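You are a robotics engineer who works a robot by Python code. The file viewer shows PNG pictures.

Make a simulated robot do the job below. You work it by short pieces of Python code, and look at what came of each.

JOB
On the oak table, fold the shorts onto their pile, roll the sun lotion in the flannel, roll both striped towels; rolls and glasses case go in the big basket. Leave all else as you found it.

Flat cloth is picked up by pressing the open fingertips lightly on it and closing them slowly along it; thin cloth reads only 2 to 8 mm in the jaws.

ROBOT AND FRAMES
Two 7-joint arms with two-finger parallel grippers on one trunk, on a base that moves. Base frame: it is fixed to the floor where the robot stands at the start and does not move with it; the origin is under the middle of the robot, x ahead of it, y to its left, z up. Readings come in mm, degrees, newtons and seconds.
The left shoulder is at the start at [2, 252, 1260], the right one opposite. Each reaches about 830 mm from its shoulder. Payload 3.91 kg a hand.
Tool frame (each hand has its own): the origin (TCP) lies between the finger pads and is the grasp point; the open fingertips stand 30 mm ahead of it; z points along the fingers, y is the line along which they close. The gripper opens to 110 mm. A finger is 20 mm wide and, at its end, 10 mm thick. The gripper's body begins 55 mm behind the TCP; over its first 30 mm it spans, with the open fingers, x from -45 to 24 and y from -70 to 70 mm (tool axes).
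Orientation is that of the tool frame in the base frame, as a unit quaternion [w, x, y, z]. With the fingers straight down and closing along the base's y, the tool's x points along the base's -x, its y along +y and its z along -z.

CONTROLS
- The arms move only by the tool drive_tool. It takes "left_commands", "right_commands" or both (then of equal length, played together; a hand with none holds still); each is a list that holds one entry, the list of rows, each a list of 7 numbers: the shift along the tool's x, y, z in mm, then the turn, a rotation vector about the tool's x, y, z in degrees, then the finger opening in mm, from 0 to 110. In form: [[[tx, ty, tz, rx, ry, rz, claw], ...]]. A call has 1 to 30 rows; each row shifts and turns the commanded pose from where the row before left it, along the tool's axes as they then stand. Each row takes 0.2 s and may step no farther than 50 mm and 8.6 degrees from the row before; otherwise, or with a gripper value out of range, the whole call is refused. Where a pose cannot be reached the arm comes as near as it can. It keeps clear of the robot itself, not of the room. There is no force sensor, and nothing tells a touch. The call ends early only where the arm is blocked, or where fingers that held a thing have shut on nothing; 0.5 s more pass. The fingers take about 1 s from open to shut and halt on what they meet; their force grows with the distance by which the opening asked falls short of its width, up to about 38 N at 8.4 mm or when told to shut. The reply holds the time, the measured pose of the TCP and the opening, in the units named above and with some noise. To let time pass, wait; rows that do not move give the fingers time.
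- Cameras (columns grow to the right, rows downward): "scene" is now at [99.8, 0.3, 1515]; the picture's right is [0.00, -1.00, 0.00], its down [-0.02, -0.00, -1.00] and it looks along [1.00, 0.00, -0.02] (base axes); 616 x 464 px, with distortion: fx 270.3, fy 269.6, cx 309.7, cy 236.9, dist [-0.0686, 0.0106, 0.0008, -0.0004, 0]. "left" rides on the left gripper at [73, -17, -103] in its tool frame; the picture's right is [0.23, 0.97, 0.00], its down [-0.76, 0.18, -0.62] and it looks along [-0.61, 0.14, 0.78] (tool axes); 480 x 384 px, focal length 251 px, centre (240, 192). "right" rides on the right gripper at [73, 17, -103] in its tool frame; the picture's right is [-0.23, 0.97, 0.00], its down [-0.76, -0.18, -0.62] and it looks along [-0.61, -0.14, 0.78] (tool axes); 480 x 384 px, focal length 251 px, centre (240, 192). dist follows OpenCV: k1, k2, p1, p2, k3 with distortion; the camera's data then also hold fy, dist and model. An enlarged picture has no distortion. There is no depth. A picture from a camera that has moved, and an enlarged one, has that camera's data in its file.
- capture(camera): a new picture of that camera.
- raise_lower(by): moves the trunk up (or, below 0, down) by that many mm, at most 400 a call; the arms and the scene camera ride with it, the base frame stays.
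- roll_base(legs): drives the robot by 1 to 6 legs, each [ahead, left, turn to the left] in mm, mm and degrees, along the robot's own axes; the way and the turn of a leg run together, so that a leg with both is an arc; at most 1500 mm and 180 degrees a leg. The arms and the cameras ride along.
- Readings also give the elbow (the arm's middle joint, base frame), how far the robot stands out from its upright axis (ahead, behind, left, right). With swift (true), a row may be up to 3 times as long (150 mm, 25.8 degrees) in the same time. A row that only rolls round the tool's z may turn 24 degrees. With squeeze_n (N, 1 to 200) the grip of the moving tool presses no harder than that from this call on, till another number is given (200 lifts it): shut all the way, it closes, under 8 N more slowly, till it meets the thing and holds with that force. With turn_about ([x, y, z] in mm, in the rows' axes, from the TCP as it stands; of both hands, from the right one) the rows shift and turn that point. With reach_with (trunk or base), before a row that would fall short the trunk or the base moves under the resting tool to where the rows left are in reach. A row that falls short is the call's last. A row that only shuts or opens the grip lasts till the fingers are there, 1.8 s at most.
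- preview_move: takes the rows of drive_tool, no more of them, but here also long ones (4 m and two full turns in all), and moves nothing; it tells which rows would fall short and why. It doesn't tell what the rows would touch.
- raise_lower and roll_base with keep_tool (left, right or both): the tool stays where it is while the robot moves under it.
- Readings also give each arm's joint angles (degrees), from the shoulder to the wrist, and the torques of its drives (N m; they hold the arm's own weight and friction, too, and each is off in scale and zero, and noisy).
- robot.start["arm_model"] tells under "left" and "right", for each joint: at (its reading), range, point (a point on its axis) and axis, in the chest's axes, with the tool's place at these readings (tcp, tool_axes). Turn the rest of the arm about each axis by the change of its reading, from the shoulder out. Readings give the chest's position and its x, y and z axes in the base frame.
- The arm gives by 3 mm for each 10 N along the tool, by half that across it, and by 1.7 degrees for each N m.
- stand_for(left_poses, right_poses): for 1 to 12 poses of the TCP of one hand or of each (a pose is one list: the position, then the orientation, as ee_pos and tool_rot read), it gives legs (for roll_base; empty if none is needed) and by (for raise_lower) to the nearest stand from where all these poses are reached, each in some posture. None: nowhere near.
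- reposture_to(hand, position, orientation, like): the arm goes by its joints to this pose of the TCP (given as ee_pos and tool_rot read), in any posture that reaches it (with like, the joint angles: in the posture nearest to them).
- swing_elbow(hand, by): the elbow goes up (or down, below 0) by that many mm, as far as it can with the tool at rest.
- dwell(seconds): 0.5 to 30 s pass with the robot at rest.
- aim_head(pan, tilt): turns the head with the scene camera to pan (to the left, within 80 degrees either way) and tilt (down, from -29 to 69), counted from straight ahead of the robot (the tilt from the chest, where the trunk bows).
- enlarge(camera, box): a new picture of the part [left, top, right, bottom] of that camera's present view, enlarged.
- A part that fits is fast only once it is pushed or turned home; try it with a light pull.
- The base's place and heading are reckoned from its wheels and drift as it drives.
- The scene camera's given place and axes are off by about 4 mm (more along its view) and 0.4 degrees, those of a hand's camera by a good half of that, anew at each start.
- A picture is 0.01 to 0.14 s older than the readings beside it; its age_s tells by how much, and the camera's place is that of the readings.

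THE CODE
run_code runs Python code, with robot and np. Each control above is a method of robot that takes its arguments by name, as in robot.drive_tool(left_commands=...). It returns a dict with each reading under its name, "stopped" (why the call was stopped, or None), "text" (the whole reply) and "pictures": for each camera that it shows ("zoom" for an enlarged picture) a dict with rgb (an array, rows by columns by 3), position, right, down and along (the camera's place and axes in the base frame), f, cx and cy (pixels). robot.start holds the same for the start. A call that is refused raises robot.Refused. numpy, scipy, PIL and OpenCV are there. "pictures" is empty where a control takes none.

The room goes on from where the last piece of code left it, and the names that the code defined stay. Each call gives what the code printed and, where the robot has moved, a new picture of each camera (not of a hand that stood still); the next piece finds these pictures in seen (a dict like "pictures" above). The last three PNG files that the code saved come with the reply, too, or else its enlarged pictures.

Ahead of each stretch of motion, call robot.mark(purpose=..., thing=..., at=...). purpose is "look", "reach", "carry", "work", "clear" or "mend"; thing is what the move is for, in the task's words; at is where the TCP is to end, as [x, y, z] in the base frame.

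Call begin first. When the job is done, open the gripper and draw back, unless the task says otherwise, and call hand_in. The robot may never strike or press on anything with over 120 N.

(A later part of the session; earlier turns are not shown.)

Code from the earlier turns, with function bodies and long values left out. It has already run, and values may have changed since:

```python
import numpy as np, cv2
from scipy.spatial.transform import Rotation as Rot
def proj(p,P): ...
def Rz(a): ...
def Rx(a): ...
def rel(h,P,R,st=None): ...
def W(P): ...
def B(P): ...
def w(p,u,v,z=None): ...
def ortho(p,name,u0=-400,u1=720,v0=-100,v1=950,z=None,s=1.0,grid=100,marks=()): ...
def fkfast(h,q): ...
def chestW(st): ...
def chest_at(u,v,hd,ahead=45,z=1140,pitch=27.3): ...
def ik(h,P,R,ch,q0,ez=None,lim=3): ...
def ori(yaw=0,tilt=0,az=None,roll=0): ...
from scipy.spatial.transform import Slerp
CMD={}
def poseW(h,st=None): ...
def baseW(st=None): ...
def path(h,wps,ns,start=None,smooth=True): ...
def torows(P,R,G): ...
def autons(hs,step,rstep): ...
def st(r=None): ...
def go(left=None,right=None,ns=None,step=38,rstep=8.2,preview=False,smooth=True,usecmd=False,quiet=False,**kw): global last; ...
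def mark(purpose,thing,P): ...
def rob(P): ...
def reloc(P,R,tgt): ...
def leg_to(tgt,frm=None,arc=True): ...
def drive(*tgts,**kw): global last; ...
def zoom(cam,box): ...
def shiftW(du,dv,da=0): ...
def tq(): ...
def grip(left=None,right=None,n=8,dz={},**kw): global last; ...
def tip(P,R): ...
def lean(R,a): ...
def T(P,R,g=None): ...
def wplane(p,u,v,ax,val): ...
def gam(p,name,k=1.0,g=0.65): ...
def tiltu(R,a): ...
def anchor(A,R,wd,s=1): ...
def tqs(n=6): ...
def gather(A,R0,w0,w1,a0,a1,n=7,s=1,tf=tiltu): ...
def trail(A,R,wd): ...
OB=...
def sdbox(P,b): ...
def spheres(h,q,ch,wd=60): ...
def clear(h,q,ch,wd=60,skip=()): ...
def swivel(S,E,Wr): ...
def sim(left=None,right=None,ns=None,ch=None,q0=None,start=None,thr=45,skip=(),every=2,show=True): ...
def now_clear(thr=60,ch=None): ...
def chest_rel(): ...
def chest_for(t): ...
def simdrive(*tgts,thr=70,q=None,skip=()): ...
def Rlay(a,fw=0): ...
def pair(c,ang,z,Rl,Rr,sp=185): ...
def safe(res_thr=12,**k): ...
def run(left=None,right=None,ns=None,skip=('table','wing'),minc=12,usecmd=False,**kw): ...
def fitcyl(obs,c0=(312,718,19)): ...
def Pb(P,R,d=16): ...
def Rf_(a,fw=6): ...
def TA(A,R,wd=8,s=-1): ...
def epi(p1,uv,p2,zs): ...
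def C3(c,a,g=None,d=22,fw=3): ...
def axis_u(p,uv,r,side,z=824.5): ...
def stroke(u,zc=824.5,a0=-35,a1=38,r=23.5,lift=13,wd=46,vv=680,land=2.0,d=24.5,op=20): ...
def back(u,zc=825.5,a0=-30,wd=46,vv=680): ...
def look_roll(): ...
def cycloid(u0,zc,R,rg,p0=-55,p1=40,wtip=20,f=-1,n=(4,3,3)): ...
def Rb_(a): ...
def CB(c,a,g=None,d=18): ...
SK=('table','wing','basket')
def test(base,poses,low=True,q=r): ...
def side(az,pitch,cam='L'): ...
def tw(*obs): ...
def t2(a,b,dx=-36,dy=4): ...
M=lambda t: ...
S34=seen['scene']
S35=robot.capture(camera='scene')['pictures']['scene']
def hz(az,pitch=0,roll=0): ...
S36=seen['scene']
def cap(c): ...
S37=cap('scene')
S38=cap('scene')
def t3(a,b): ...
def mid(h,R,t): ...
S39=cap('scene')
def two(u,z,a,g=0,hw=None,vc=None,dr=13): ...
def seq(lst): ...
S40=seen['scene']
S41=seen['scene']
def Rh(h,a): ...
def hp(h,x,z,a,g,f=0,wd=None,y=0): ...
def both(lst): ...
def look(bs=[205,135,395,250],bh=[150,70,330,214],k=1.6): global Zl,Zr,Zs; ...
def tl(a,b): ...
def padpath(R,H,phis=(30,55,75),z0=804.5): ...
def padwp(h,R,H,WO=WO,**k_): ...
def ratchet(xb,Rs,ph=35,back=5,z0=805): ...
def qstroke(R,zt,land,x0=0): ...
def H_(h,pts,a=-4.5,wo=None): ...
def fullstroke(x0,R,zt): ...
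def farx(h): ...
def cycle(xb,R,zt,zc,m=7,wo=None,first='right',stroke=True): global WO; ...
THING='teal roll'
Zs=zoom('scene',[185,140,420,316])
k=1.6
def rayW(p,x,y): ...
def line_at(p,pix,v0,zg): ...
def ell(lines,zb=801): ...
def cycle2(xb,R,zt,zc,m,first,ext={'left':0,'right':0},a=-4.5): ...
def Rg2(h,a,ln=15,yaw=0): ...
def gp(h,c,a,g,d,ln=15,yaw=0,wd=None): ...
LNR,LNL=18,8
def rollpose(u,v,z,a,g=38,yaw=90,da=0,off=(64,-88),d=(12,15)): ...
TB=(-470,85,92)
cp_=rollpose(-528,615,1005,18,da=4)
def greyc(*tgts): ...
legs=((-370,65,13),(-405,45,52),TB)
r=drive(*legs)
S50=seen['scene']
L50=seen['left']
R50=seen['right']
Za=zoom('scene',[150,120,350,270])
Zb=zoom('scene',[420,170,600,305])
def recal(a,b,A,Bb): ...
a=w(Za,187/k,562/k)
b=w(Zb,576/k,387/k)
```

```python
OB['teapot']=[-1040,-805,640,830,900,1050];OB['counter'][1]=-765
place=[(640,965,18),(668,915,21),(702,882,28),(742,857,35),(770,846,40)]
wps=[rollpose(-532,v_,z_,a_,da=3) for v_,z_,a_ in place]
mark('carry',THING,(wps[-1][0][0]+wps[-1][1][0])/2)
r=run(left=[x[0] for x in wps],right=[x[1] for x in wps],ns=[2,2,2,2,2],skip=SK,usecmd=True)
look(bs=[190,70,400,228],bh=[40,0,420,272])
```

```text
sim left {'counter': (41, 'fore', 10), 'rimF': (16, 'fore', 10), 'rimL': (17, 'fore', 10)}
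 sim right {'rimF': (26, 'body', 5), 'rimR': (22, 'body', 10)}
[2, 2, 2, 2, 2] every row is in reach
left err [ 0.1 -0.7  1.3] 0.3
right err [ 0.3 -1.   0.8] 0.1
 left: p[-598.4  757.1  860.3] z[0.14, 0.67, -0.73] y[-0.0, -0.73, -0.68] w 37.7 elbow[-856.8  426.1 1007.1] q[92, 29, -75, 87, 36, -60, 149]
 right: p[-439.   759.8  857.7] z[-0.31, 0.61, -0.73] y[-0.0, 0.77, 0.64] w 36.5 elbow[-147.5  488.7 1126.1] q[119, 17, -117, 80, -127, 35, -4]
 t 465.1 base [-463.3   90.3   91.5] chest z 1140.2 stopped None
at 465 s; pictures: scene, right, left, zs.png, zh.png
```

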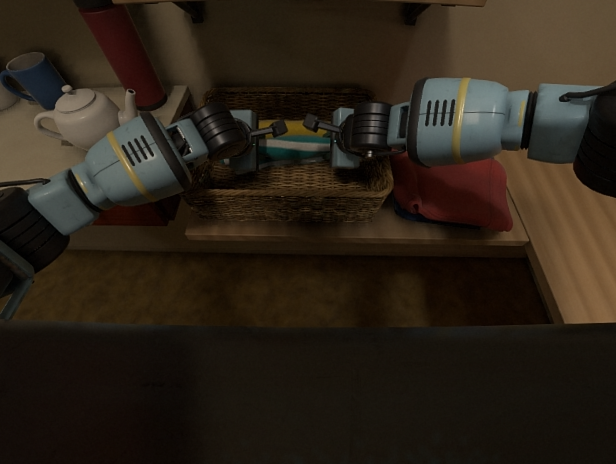

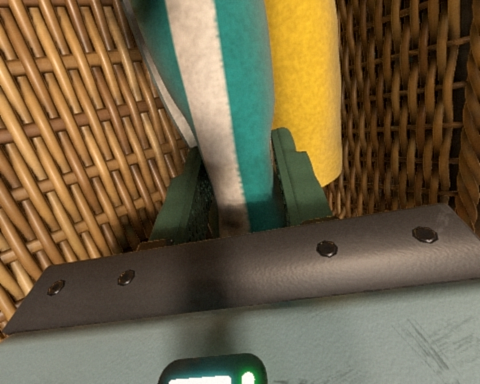

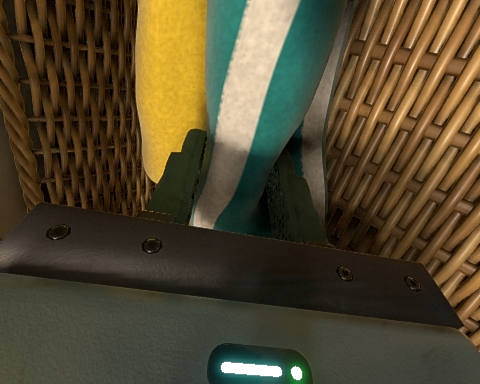

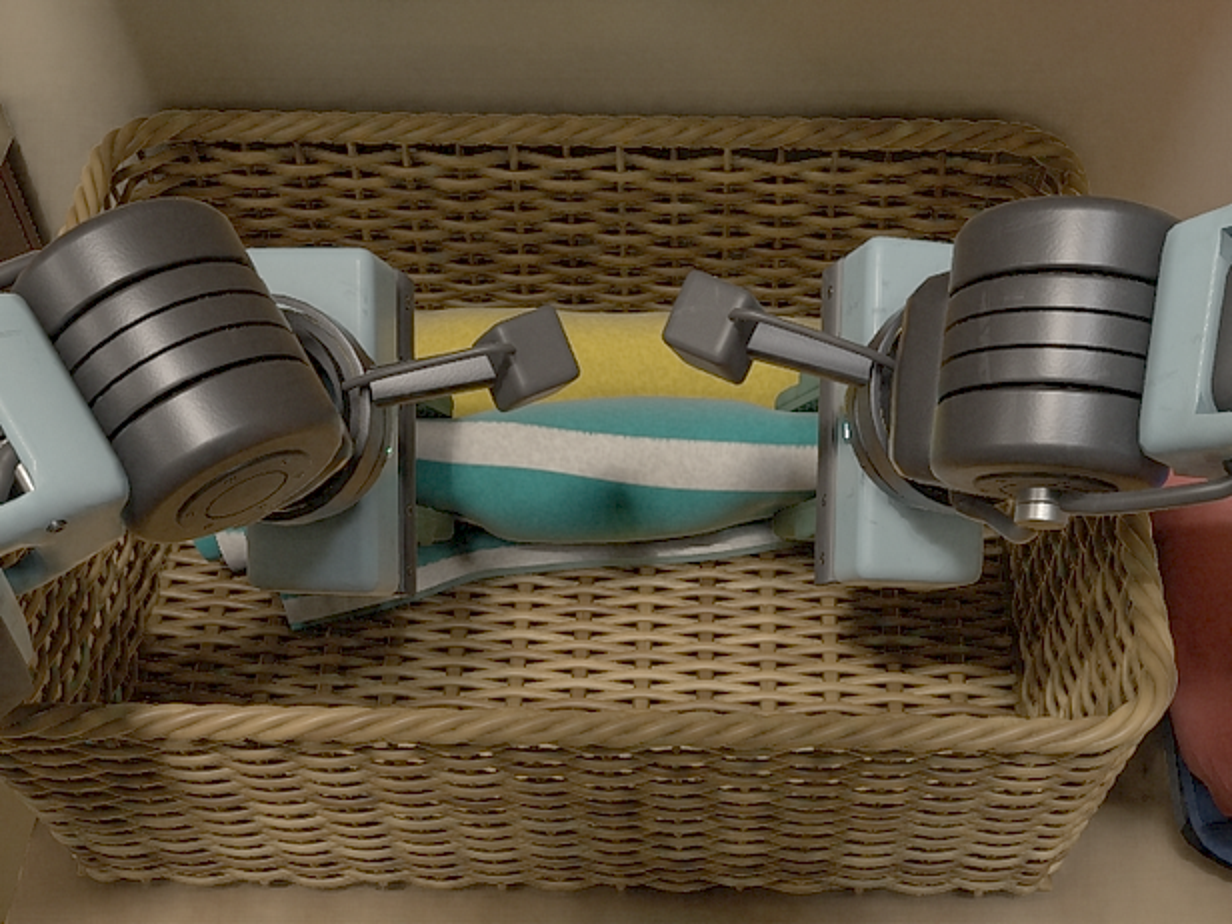

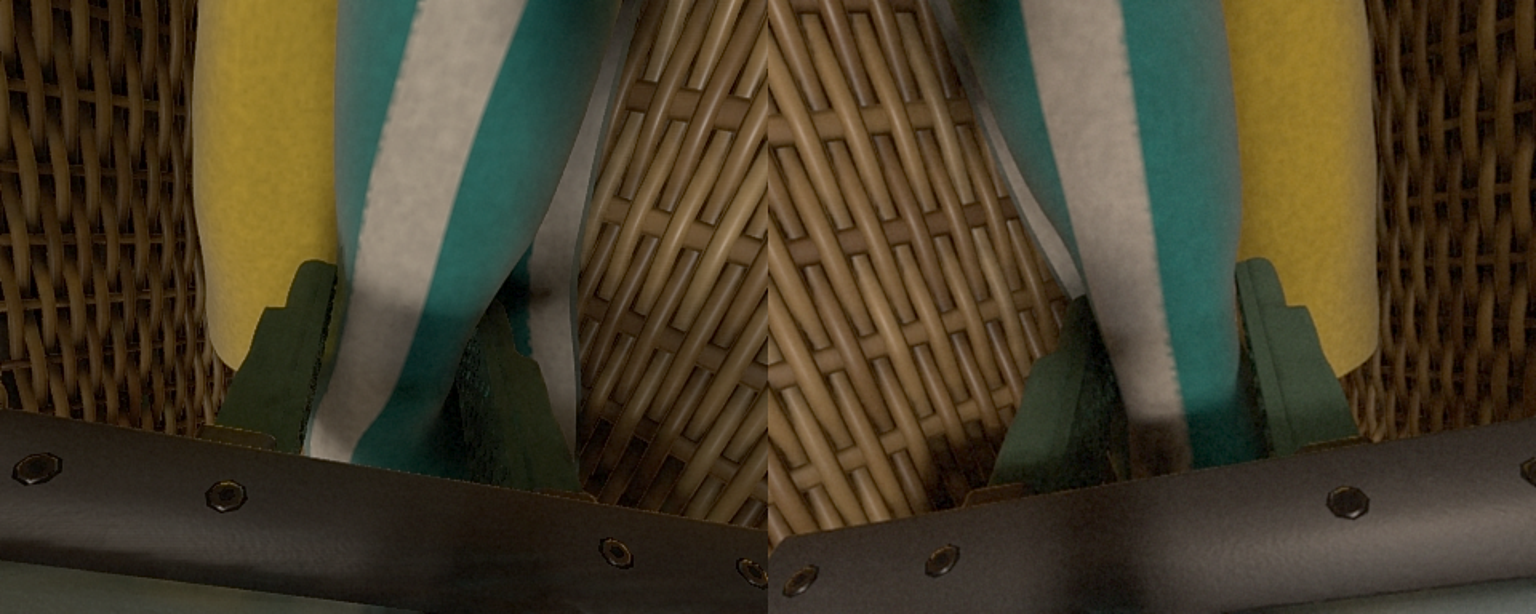

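```python
print('tail',[w(Zs,x/2,y/2,811) for x,y in[(290,625),(450,584),(620,563),(780,545)]])
wl=[];wr=[]
for h,lst in(('left',wl),('right',wr)):
    P,R=CMD[h];z=R[:,2]
    lst+=[(P-5*z,R,52),(P-22*z+[0,0,2],R,84),(P-70*z+[0,0,14],R,88)]
wl+=[gp('left',(-610,665,965),30,80,12,LNL,90),gp('left',(-650,575,1000),25,60,12,LNL,90)]
wr+=[gp('right',(-440,665,965),30,80,12,LNR,90),gp('right',(-380,570,1000),30,60,12,LNR,90)]
mark('clear',THING,(wl[-1][0]+wr[-1][0])/2)
r=run(left=wl,right=wr,ns=[1,2,2,2,3],skip=SK,usecmd=True)
look(bs=[190,70,400,228],bh=[40,0,420,272])
```

```text
tail [array([-650.5,  714.5,  811. ]), array([-585.8,  739.5,  811. ]), array([-513.7,  753.5,  811. ]), array([-444.6,  765.9,  811. ])]
 sim left {'counter': (44, 'fore', 1), 'rimF': (19, 'fore', 1), 'rimL': (19, 'fore', 1)}
 sim right {'rimF': (40, 'wrist', 1), 'rimR': (9, 'body', 4)}
[1, 2, 2, 2, 3] every row is in reach
NOT RUN
at 465 s; pictures: scene, zs.png, zh.png
```

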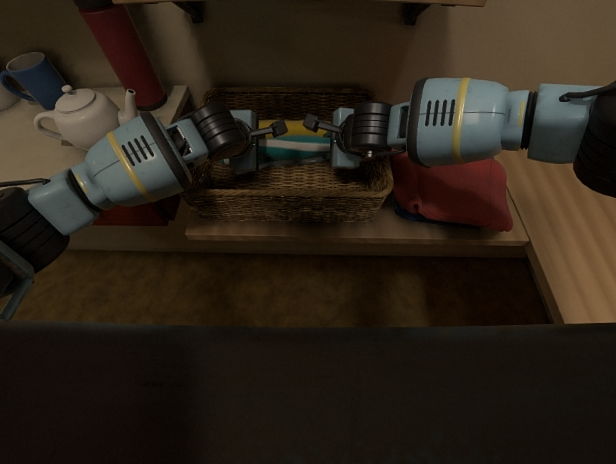

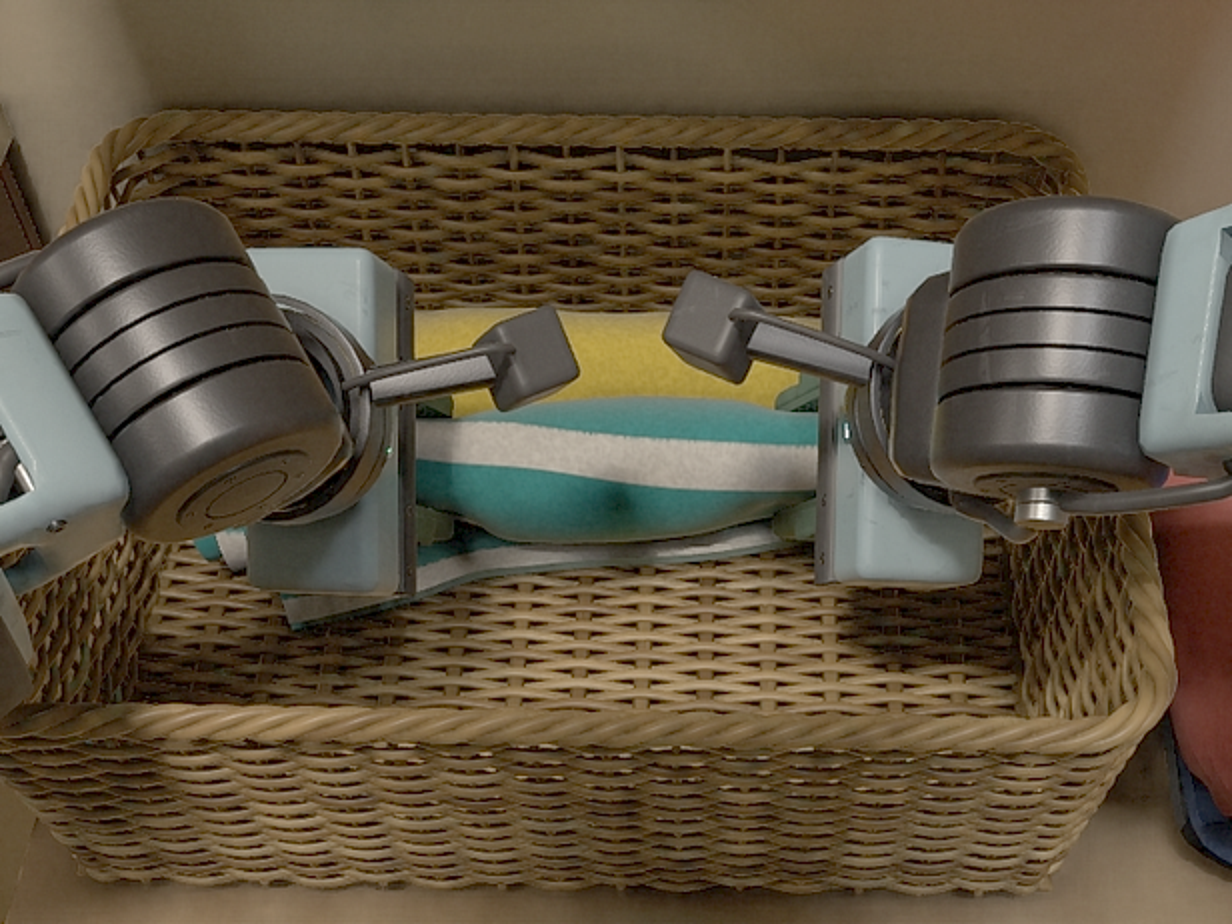

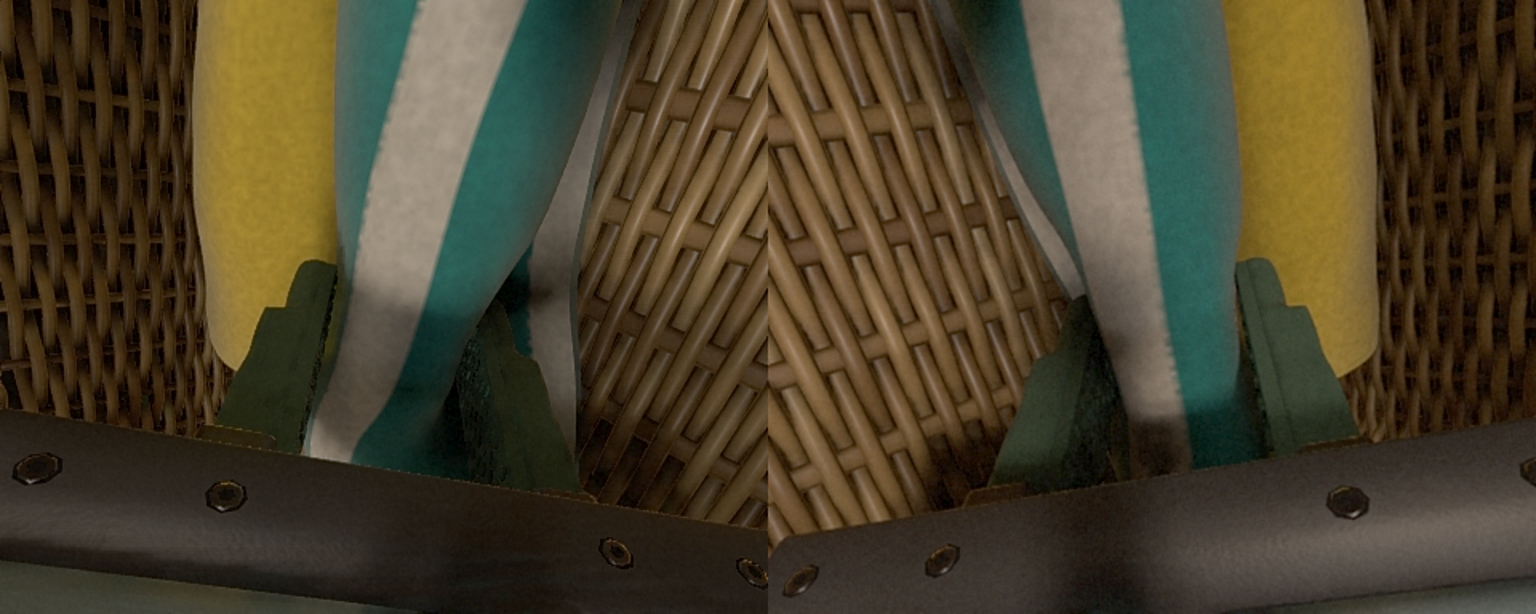

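```python
wl=[];wr=[]
for h,lst in(('left',wl),('right',wr)):
    P,R=CMD[h];z=R[:,2].copy();z[0]*=0.2;z/=np.linalg.norm(z)
    lst+=[(P-5*z,R,52),(P-22*z+[0,0,2],R,84),(P-70*z+[0,0,14],R,88)]
wl+=[gp('left',(-605,665,965),30,80,12,LNL,90),gp('left',(-650,575,1000),25,60,12,LNL,90)]
wr+=[gp('right',(-440,665,965),30,80,12,LNR,90),gp('right',(-380,570,1000),30,60,12,LNR,90)]
mark('clear',THING,(wl[-1][0]+wr[-1][0])/2)
r=run(left=wl,right=wr,ns=[1,2,2,2,3],skip=SK,usecmd=True)
look(bs=[190,70,400,228],bh=[0,0,480,384])
```

```text
sim left {'counter': (44, 'fore', 1), 'rimF': (19, 'fore', 1), 'rimL': (19, 'fore', 1)}
 sim right {'rimF': (40, 'wrist', 1), 'rimR': (20, 'body', 3)}
[1, 2, 2, 2, 3] every row is in reach
left err [0.3 0.1 0.4] 0.2
right err [ 0.3 -0.1 -0. ] 0.1
 left: p[-652.2  567.6 1016.6] z[0.14, 0.42, -0.9] y[0.0, -0.91, -0.42] w 60.3 elbow[-950.8  383.7 1082.9] q[103, 48, -62, 126, 71, -94, 159]
 right: p[-374.1  561.4 1014.8] z[-0.31, 0.48, -0.82] y[0.0, 0.87, 0.5] w 59.4 elbow[ -21.   411.2 1244.1] q[145, 41, -112, 130, -108, 56, 3]
 t 467.7 base [-463.3   90.4   91.5] chest z 1138.6 stopped None
at 468 s; pictures: scene, right, left, zs.png, zh.png
```

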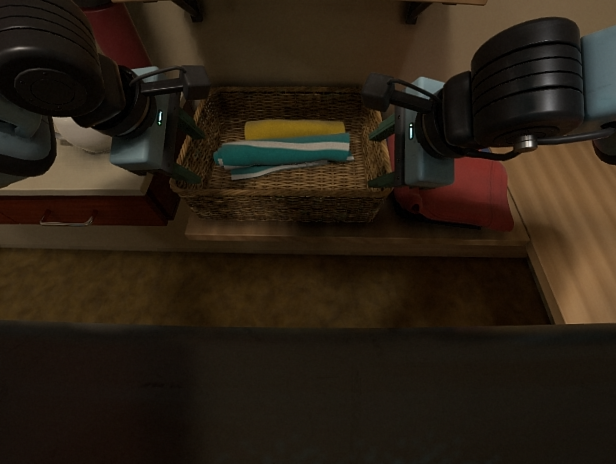

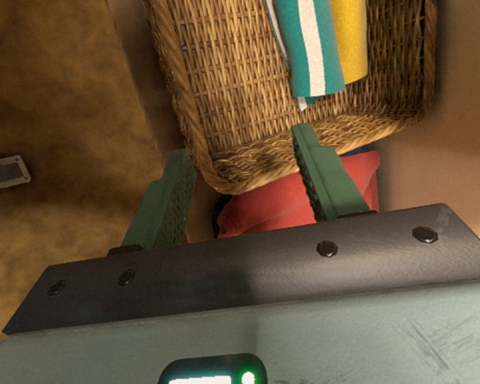

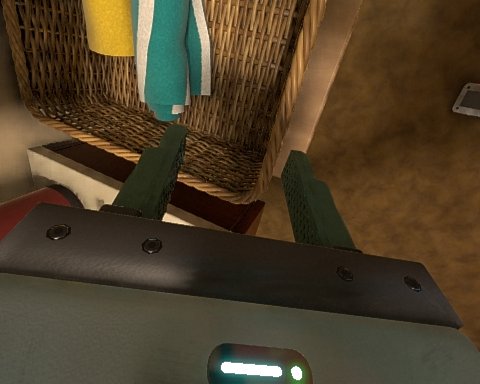

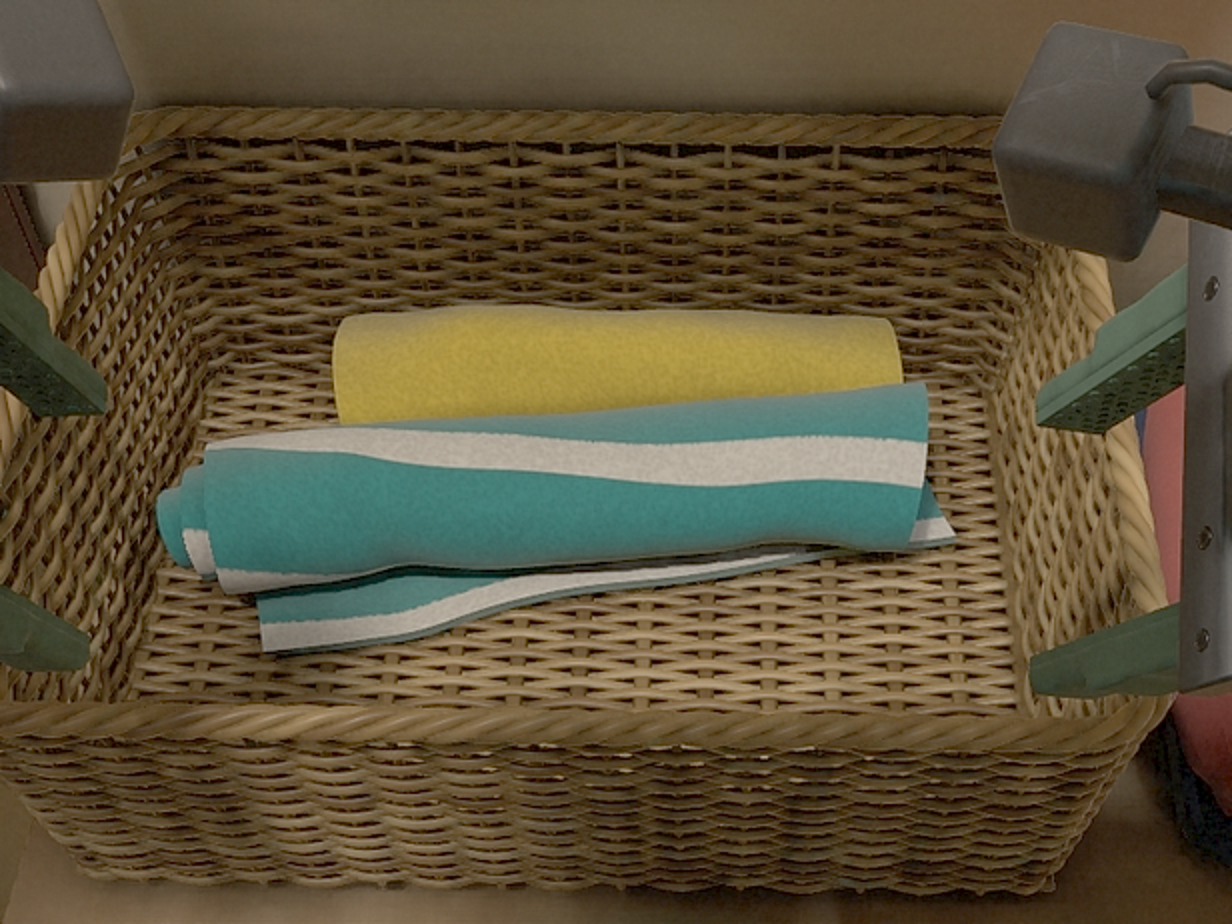

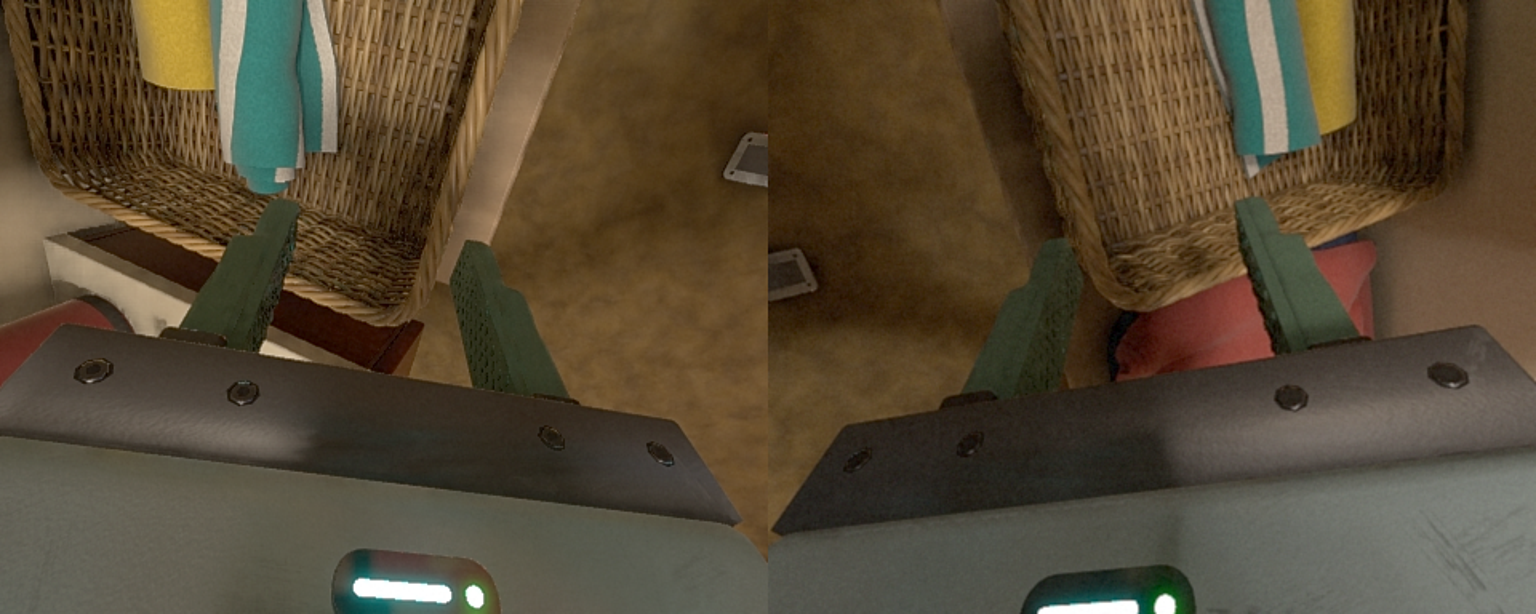

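```python
THING='orange striped towel'
print('teal',w(Zs,210/2,520/2,845),w(Zs,920/2,465/2,845),'tail corner',w(Zs,265/2,655/2,810))
mark('reach',THING,(-470,640,1220))
last=robot.aim_head(pan=8,tilt=28)
S51=cap('scene');print(W(np.array(S51['position'])),S51['along'])
uv=proj(S51,B([-620,790,1200]))[0];print(uv)
Zo1=zoom('scene',[int(uv[0]-100),int(uv[1]-75),int(uv[0]+100),int(uv[1]+75)]);gam(Zo1,'/tmp/a.png',2.0,0.6)
last=robot.raise_lower(by=120);st()
for h in('left','right'): CMD[h]=poseW(h)
S52=cap('scene');uv=proj(S52,B([-620,790,1200]))[0];print(uv,W(np.array(S52['position'])))
Zo2=zoom('scene',[int(uv[0]-80),int(uv[1]-60),int(uv[0]+80),int(uv[1]+60)]);gam(Zo2,'/tmp/b.png',2.0,0.6)
```

```text
teal [-678.3  738.2  845. ] [-388.   777.3  845. ] tail corner [-657.9  697.9  810. ]
[-480.2  299.  1330.4] [-0.1  0.9 -0.5]
[278.6 172.6]
 left: p[-651.6  568.1 1134. ] z[0.14, 0.42, -0.9] y[0.0, -0.91, -0.42] w 60.3 elbow[-897.3  341.7 1143.9] q[68, 36, -45, 113, 58, -103, 144]
 right: p[-373.9  561.7 1133.3] z[-0.31, 0.48, -0.82] y[0.0, 0.87, 0.5] w 59.4 elbow[ -23.4  376.  1251.8] q[94, 40, -81, 117, -113, 72, -15]
 t 471.1 base [-463.3   90.4   91.5] chest z 1262.4 stopped None
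[291.9 217.5] [-477.5  191.5 1471.1]
at 471 s; pictures: scene, right, left, a.png, b.png
```

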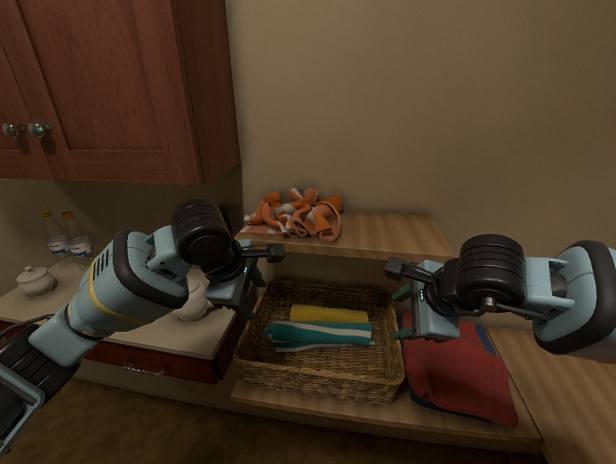

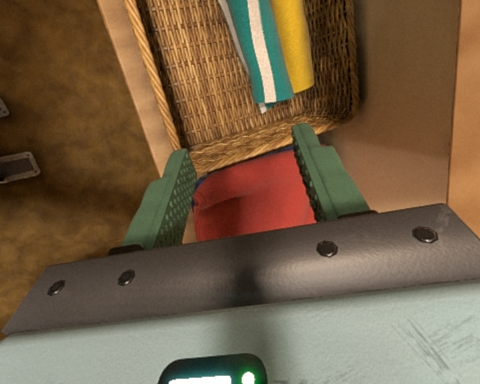

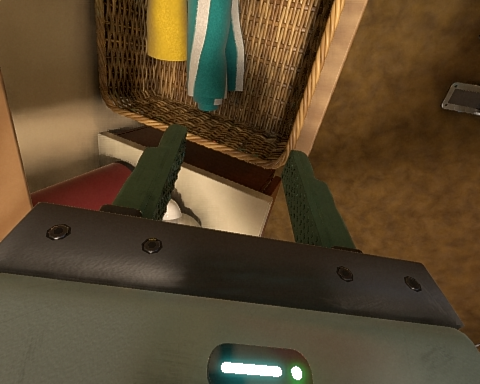

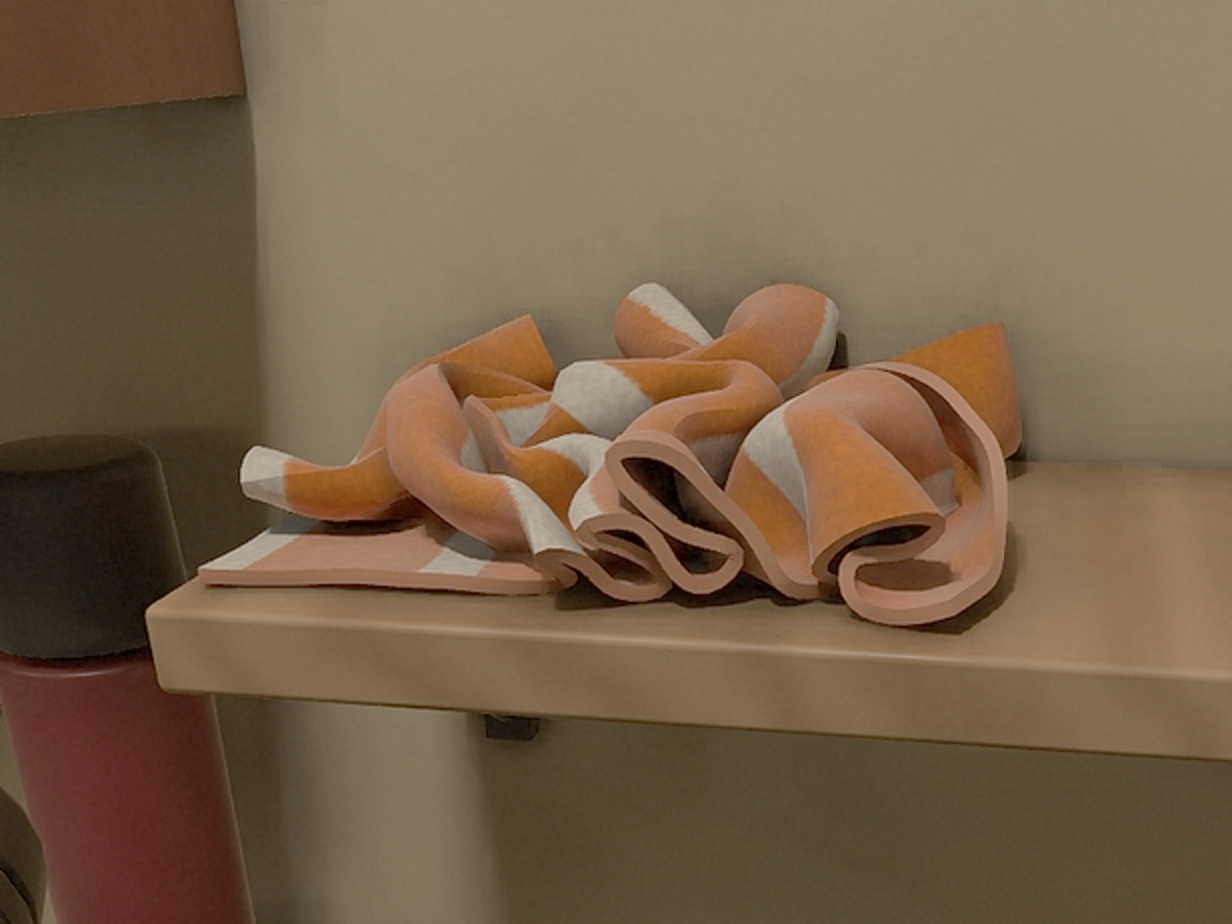

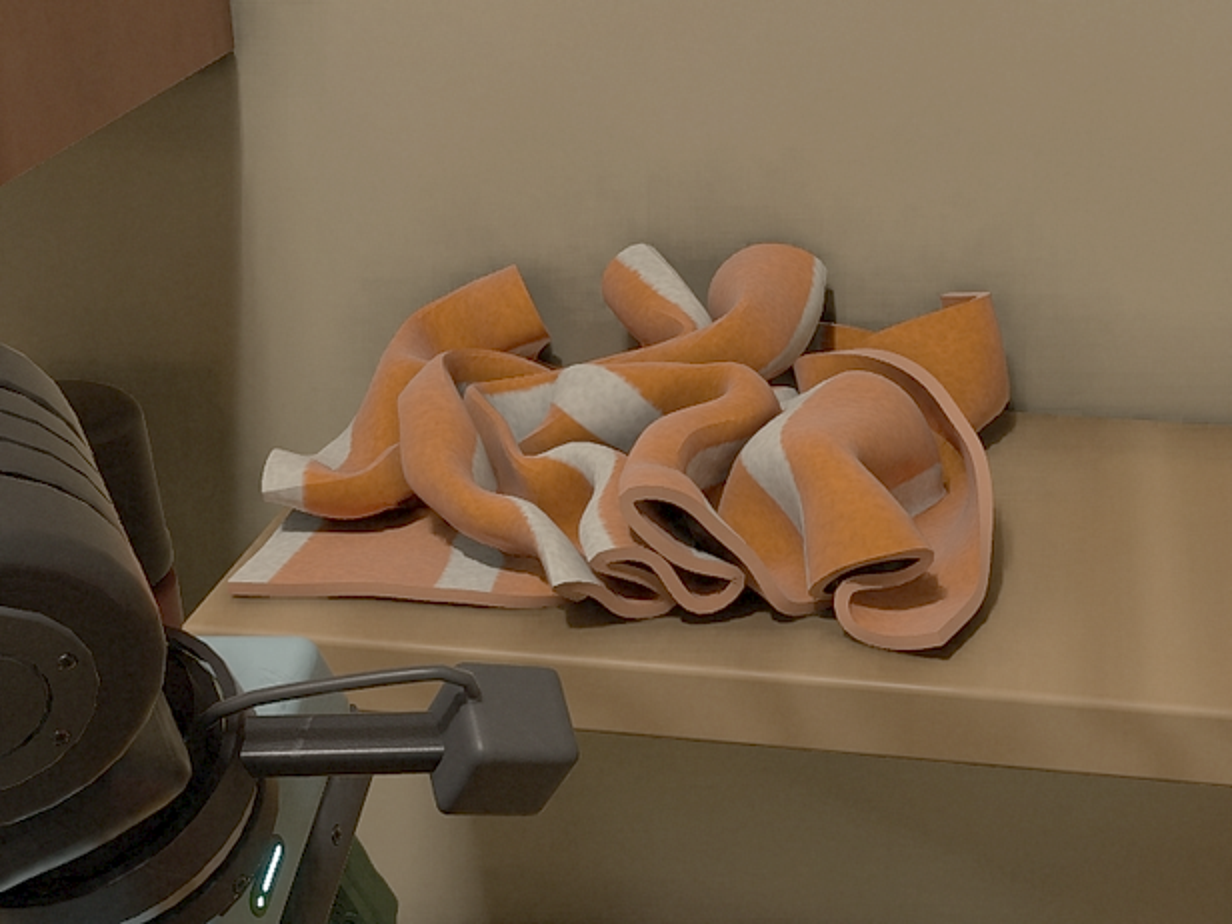

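```python
for nm,(a,b) in {'corner':((955,612),(942,645)),'loop left':((846,578),(842,602)),'tube right':((942,522),(932,560)),'top':((885,365),(875,351)),'back corner':((1001,323),(989,293)),'FL corner':((199,570),(229,582)),'shelf corner':((147,611),(183,630))}.items():
    print(nm,tw((Zo1,a[0]/2,a[1]/2),(Zo2,b[0]/2,b[1]/2)))
print('shelf edge',w(Zo2,600/2,660/2,1180),w(Zo2,1200/2,712/2,1180),w(Zo1,600/2,640/2,1180),w(Zo1,1200/2,680/2,1180),'wall',w(Zo2,1100/2,416/2,1180))
uv=proj(S52,B([-520,750,1205]))[0]
Zo3=zoom('scene',[int(uv[0]-40),int(uv[1]-34),int(uv[0]+40),int(uv[1]+26)]);gam(Zo3,'/tmp/a.png',1.6,0.6)
```

```text
corner (array([-508.5,  703. , 1191.3]), [0.3, 0.3])
loop left (array([-539.7,  720.9, 1193.3]), [0.0, 0.0])
tube right (array([-513.6,  716. , 1211.5]), [0.0, 0.0])
top (array([-543.7,  834.9, 1228.8]), [0.1, 0.1])
back corner (array([-509. ,  880.3, 1235.5]), [0.1, 0.1])
FL corner (array([-726.1,  711.8, 1189. ]), [0.2, 0.2])
shelf corner (array([-732.7,  691.9, 1182.8]), [0.2, 0.2])
shelf edge [-607.7  698.5 1180. ] [-435.8  696.4 1180. ] [-603.7  697.4 1180. ] [-444.4  693.4 1180. ] wall [-466.9  910.  1180. ]
at 471 s; pictures: a.png
```

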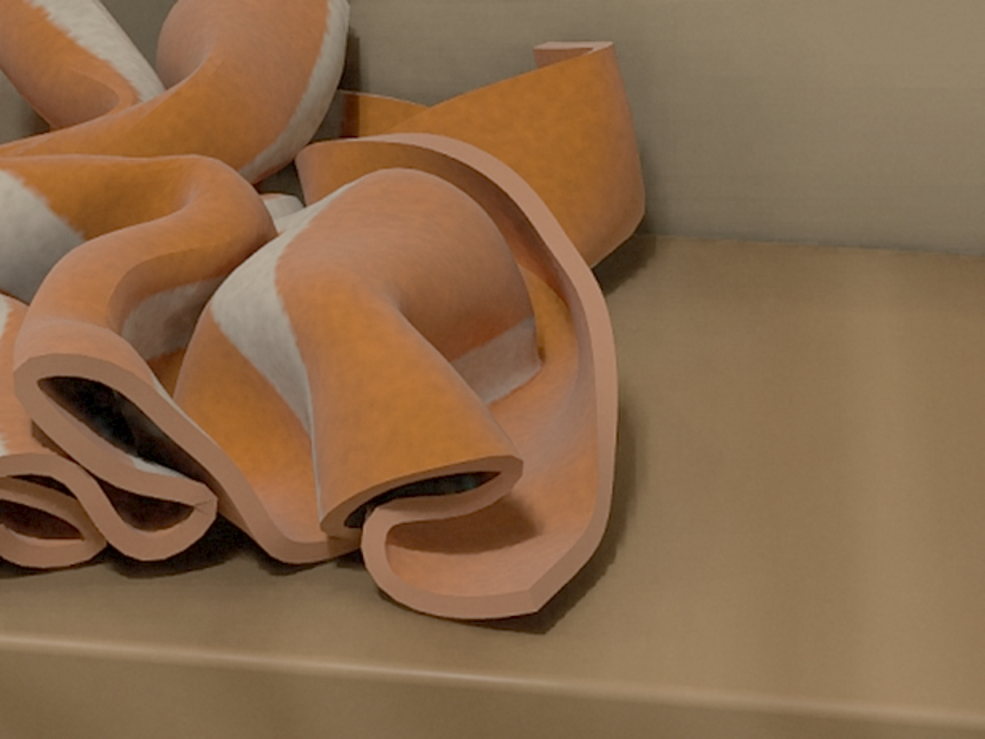

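```python
OB['towels']=[-745,-490,700,915,1180,1255]
for az,pt,ro in((120,40,0),(120,40,20),(120,40,-20)):
    R=hz(az,pt,ro);print(az,pt,ro,'x',R[:,0].round(2),'y',R[:,1].round(2),'z',R[:,2].round(2))
Rp=hz(118,40,0)
Pp=tip([-493,728,1205],Rp)
wr=[((-385,580,1200),Slerp([0,1],Rot.from_matrix([CMD['right'][1],Rp]))(0.45).as_matrix(),45),(Pp-70*Rp[:,2],Rp,30)]
bh=baseW()
def relW(p,b=None):
    b=b or baseW();return np.array([b[0],b[1],0])+Rz(b[2])@np.array(p,float)
for pl,az,pt in(((420,230,1200),-40,25),((430,200,1230),-45,25),((440,230,1150),-30,25)):
    Rl_=hz(bh[2]+az,pt)
    wl=[((CMD['left'][0]+relW(pl))/2,Slerp([0,1],Rot.from_matrix([CMD['left'][1],Rl_]))(0.5).as_matrix(),50),(relW(pl),Rl_,40)]
    qs=sim(left=wl,right=wr)
    print(autons({'left':wl,'right':wr},38,8.2))
    simdrive((-400,120,45),(-375,265,0),q={'left':qs['left'],'right':np.array(last['right_joint angles'])})
```

```text
120 40 0 x [-0.3  0.6  0.8] y [0.9 0.5 0. ] z [-0.4  0.7 -0.6]
120 40 20 x [-0.   0.7  0.7] y [ 0.9  0.3 -0.3] z [-0.4  0.7 -0.6]
120 40 -20 x [-0.6  0.3  0.7] y [0.7 0.7 0.3] z [-0.4  0.7 -0.6]
 sim left ikerr 0.0 q [35, 14, 13, 136, 56, -103, 171] elbow [-803.2  264.5  990.2] {}
 sim right ikerr 0.0 q [98, 21, -69, 93, -122, 75, 44] elbow [-123.2  422.4 1278. ] {}
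[5, 5]
{('left', 'shelf'): (14, 'fore', [-397.0, 216.0, 16.0]), ('left', 'basket'): (0, 'elbow', [-403.0, 184.0, 26.0]), ('left', 'pile'): (39, 'elbow', [-394.0, 226.0, 13.0]), ('left', 'rimF'): (0, 'elbow', [-403.0, 184.0, 26.0]), ('left', 'rimR'): (0, 'elbow', [-400.0, 206.0, 19.0])}
 sim left ikerr 0.0 q [43, 9, 10, 132, 55, -108, 171] elbow [-775.4  306.  1013.9] {}
 sim right ikerr 0.0 q [98, 21, -69, 93, -122, 75, 44] elbow [-123.2  422.4 1278. ] {}
[5, 5]
{('left', 'shelf'): (35, 'fore', [-400.0, 206.0, 19.0]), ('left', 'basket'): (24, 'elbow', [-403.0, 184.0, 26.0]), ('left', 'pile'): (63, 'elbow', [-375.0, 265.0, 0.0]), ('left', 'rimF'): (24, 'elbow', [-403.0, 184.0, 26.0]), ('left', 'rimR'): (24, 'elbow', [-403.0, 184.0, 26.0])}
 sim left ikerr 0.0 q [26, 12, 8, 136, 42, -92, 171] elbow [-793.2  219.3  962.8] {}
 sim right ikerr 0.0 q [98, 21, -69, 93, -122, 75, 44] elbow [-123.2  422.4 1278. ] {}
[5, 5]
{('left', 'shelf'): (36, 'fore', [-397.0, 216.0, 16.0]), ('left', 'towels'): (68, 'body', [-425.0, 116.0, 62.0]), ('left', 'basket'): (-27, 'elbow', [-394.0, 226.0, 13.0]), ('left', 'pile'): (12, 'elbow', [-375.0, 265.0, 0.0]), ('left', 'rimF'): (-27, 'elbow', [-394.0, 226.0, 13.0]), ('left', 'rimR'): (-27, 'elbow', [-394.0, 226.0, 13.0])}
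at 471 s; pictures: none, as the robot has not moved
```

```python
ch=chestW(last)
for pl,az,pt in(((460,200,1250),-60,25),((480,170,1260),-75,25),((460,220,1250),-45,45),((480,200,1250),-90,30),((460,230,1230),-60,55)):
    Rl_=hz(bh[2]+az,pt)
    for ez in(None,1280):
        q,e,E,Wr=ik('left',relW(pl),Rl_,ch,last['left_joint angles'],ez=ez)
        print(pl,az,pt,round(e,1),q.round().astype(int).tolist(),(Rz(bh[2]).T@(E-[bh[0],bh[1],0])).round(),{n:(round(v[0]),v[1]) for n,v in clear('left',q,ch,40).items() if v[0]<60})
for n in ('L30','S32','S33','S34','S35','S36','S37','S38','S39','S40','S41','S42'):
    print(n,W(np.array(globals()[n]['position'])))
gam({'rgb':np.vstack([np.hstack([S36['rgb'],S37['rgb']]),np.hstack([S38['rgb'],S39['rgb']])])},'/tmp/a.png',1.0,0.6)
gam({'rgb':np.vstack([np.hstack([S34['rgb'],S35['rgb']]),np.hstack([S40['rgb'],S41['rgb']])])},'/tmp/b.png',1.0,0.6)
```

```text
(460, 200, 1250) -60 25 0.0 [54, 48, -19, 116, 91, -69, 169] [ 192.  494. 1127.] {'cab': (38, 'body')}
(460, 200, 1250) -60 25 0.0 [103, 70, -84, 116, 116, -36, 159] [ 148.  552. 1277.] {'cab': (38, 'body')}
(480, 170, 1260) -75 25 0.0 [59, 30, -12, 103, 92, -89, 155] [ 253.  409. 1102.] {'cab': (14, 'body')}
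(480, 170, 1260) -75 25 0.0 [101, 60, -81, 103, 134, -47, 136] [ 198.  523. 1278.] {'cab': (14, 'body')}
(460, 220, 1250) -45 45 28.9 [56, 21, 0, 116, 61, -112, 169] [ 259.  371. 1079.] {'cab': (31, 'body')}
(460, 220, 1250) -45 45 28.9 [56, 21, 0, 116, 61, -112, 169] [ 259.  372. 1080.] {'cab': (31, 'body')}
(480, 200, 1250) -90 30 0.0 [64, 30, -14, 90, 102, -101, 140] [ 266.  413. 1128.] {'cab': (-19, 'wrist')}
(480, 200, 1250) -90 30 0.0 [100, 56, -80, 90, 142, -68, 120] [ 216.  509. 1278.] {'cab': (-19, 'wrist')}
(460, 230, 1230) -60 55 4.3 [65, 34, -15, 107, 79, -112, 169] [ 258.  429. 1134.] {'cab': (24, 'body')}
(460, 230, 1230) -60 55 4.3 [65, 34, -16, 107, 79, -112, 169] [ 258.  429. 1135.] {'cab': (23, 'body')}
L30 [-594.9  495.5 1068.4]
S32 [-499.3  229.5 1458.6]
S33 [-498.9  230.8 1458. ]
S34 [-499.3  230.2 1458.1]
S35 [-499.1  230.  1458.3]
S36 [-282.5  263.9 1458.3]
S37 [-282.5  263.4 1458.4]
S38 [-282.5  263.4 1458.4]
S39 [-284.   263.3 1459.1]
S40 [  10.6  274.  1286.2]
S41 [  11.4  273.9 1284. ]
S42 [  11.2  274.  1284.6]
at 471 s; pictures: a.png, b.png
```

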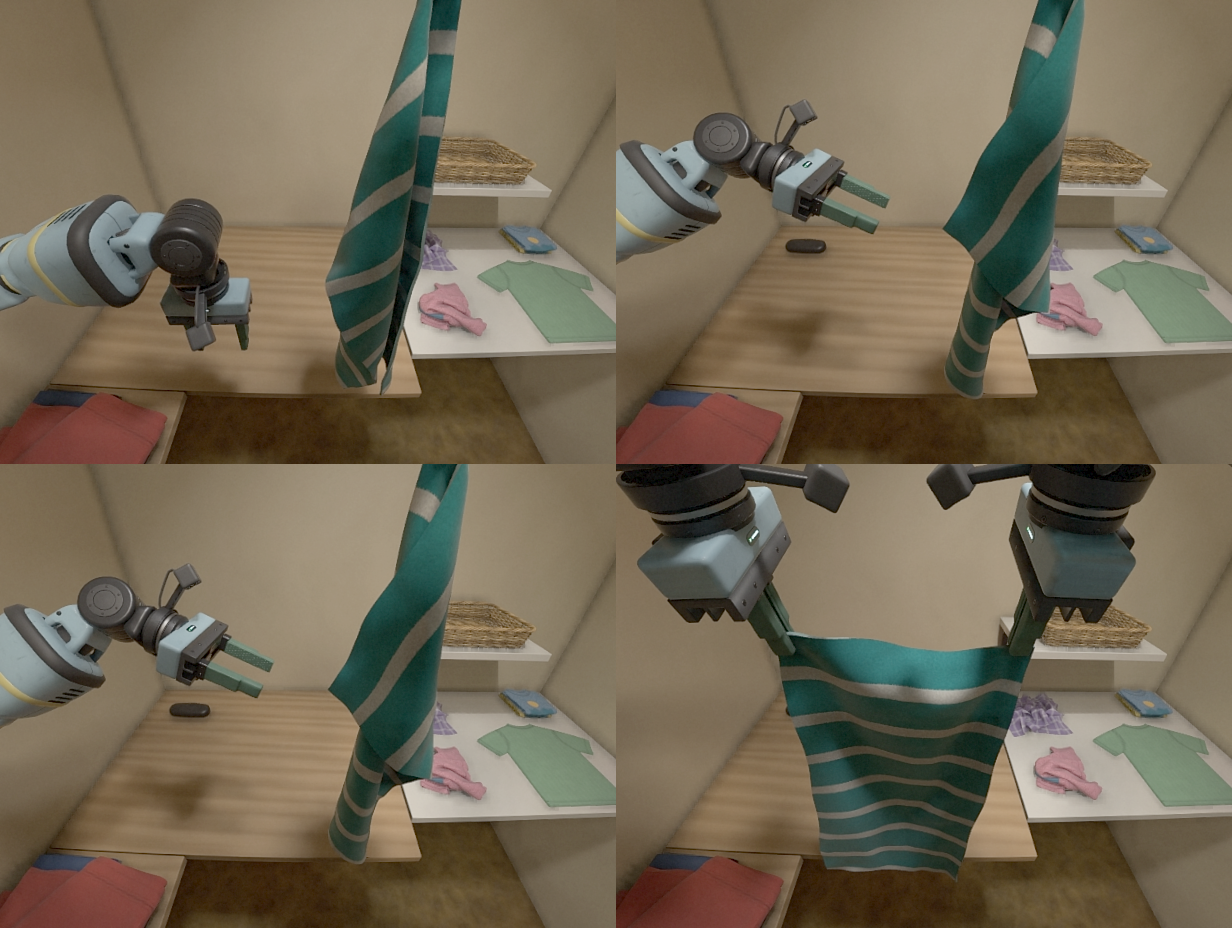

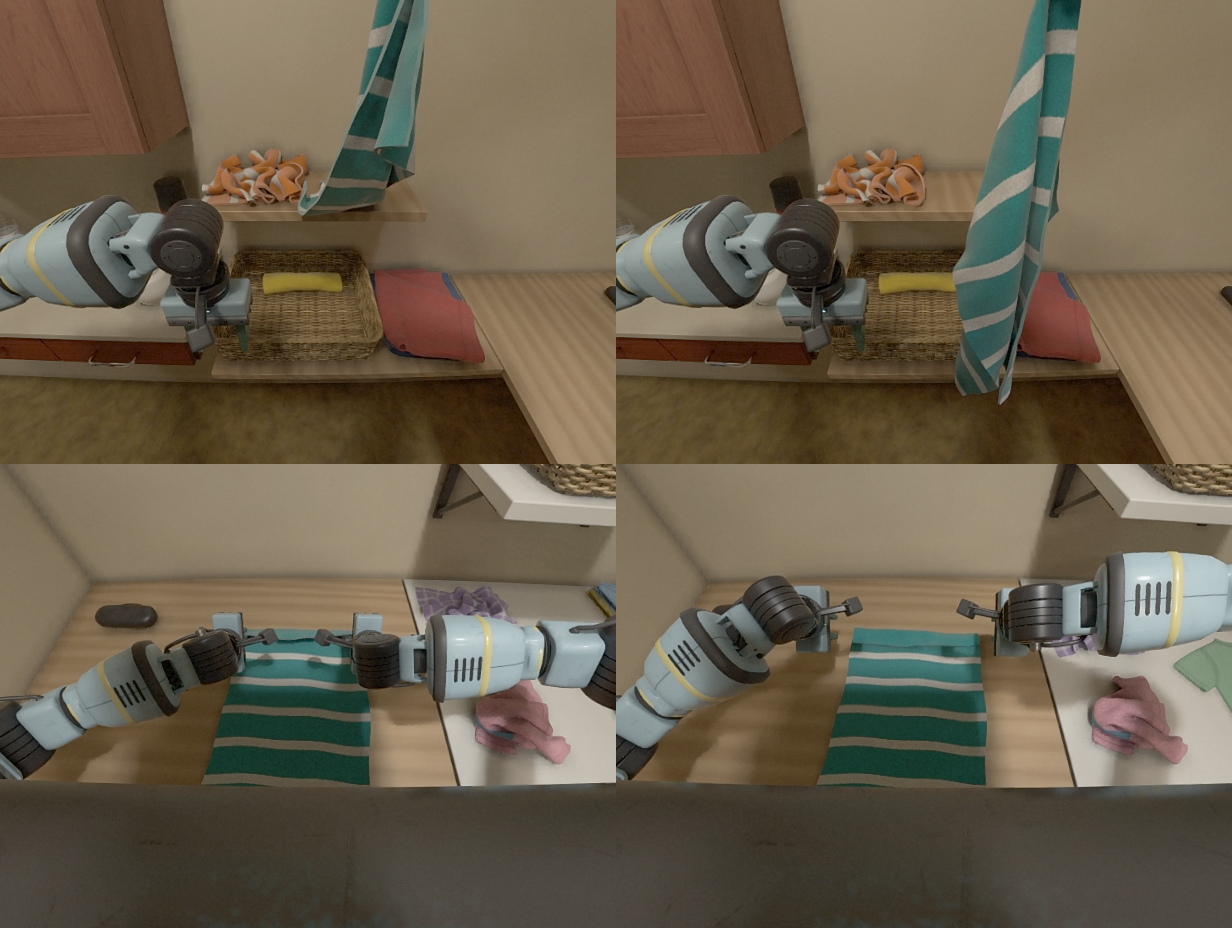

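```python
Rp=hz(120,40,12);Pp=tip([-494,728,1207],Rp)
wr=[((-380,575,1205),mid('right',Rp,.5),45),(Pp-62*Rp[:,2],Rp,28)]
Rl_=Rg2('left',25,LNL,90);pl=np.array([-690,545,1065.])
wl=[((CMD['left'][0]+pl)/2,Rl_,55),(pl,Rl_,50)]
qs=sim(left=wl,right=wr)
simdrive((-410,90,50),(-375,265,0),q={'left':qs['left'],'right':np.array(last['right_joint angles'])})
mark('reach',THING,Pp)
r=run(left=wl,right=wr,usecmd=True)
R53=cap('right');uv=proj(R53,B([-505,728,1205]))[0];print(uv)
Zh=zoom('right',[int(uv[0]-90),max(0,int(uv[1]-85)),int(uv[0]+90),int(uv[1]+59)]);gam(Zh,'/tmp/a.png',2.0,0.7)
```

```text
sim left ikerr 0.0 q [57, 45, -45, 119, 55, -94, 141] elbow [-939.2  288.9 1115.2] {}
 sim right ikerr 0.0 q [97, 21, -68, 91, -122, 73, 52] elbow [-125.4  423.2 1271.7] {}
{('left', 'shelf'): (-43, 'upper', [-382.0, 254.0, 4.0]), ('left', 'towels'): (-3, 'elbow', [-415.0, 155.0, 32.0]), ('left', 'bracket'): (-29, 'elbow', [-395.0, 231.0, 11.0])}
 sim left {}
 sim right {}
[5, 5] every row is in reach
left err [-0.5 -0.8  2.9] 0.4
right err [-0.8 -1.4  1.5] 0.4
 left: p[-690.5  544.2 1067.9] z[0.14, 0.42, -0.9] y[-0.01, -0.91, -0.42] w 51.3 elbow[-938.4  288.5 1114.9] q[57, 45, -44, 119, 56, -94, 141]
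 right: p[-459.5  665.6 1267.6] z[-0.38, 0.66, -0.65] y[0.92, 0.37, -0.16] w 28.4 elbow[-128.5  423.  1270.1] q[96, 20, -67, 91, -122, 74, 51]
 t 473.6 base [-463.4   90.4   91.5] chest z 1262.4 stopped None
[229.3 110.8]
at 474 s; pictures: scene, right, left, a.png
```

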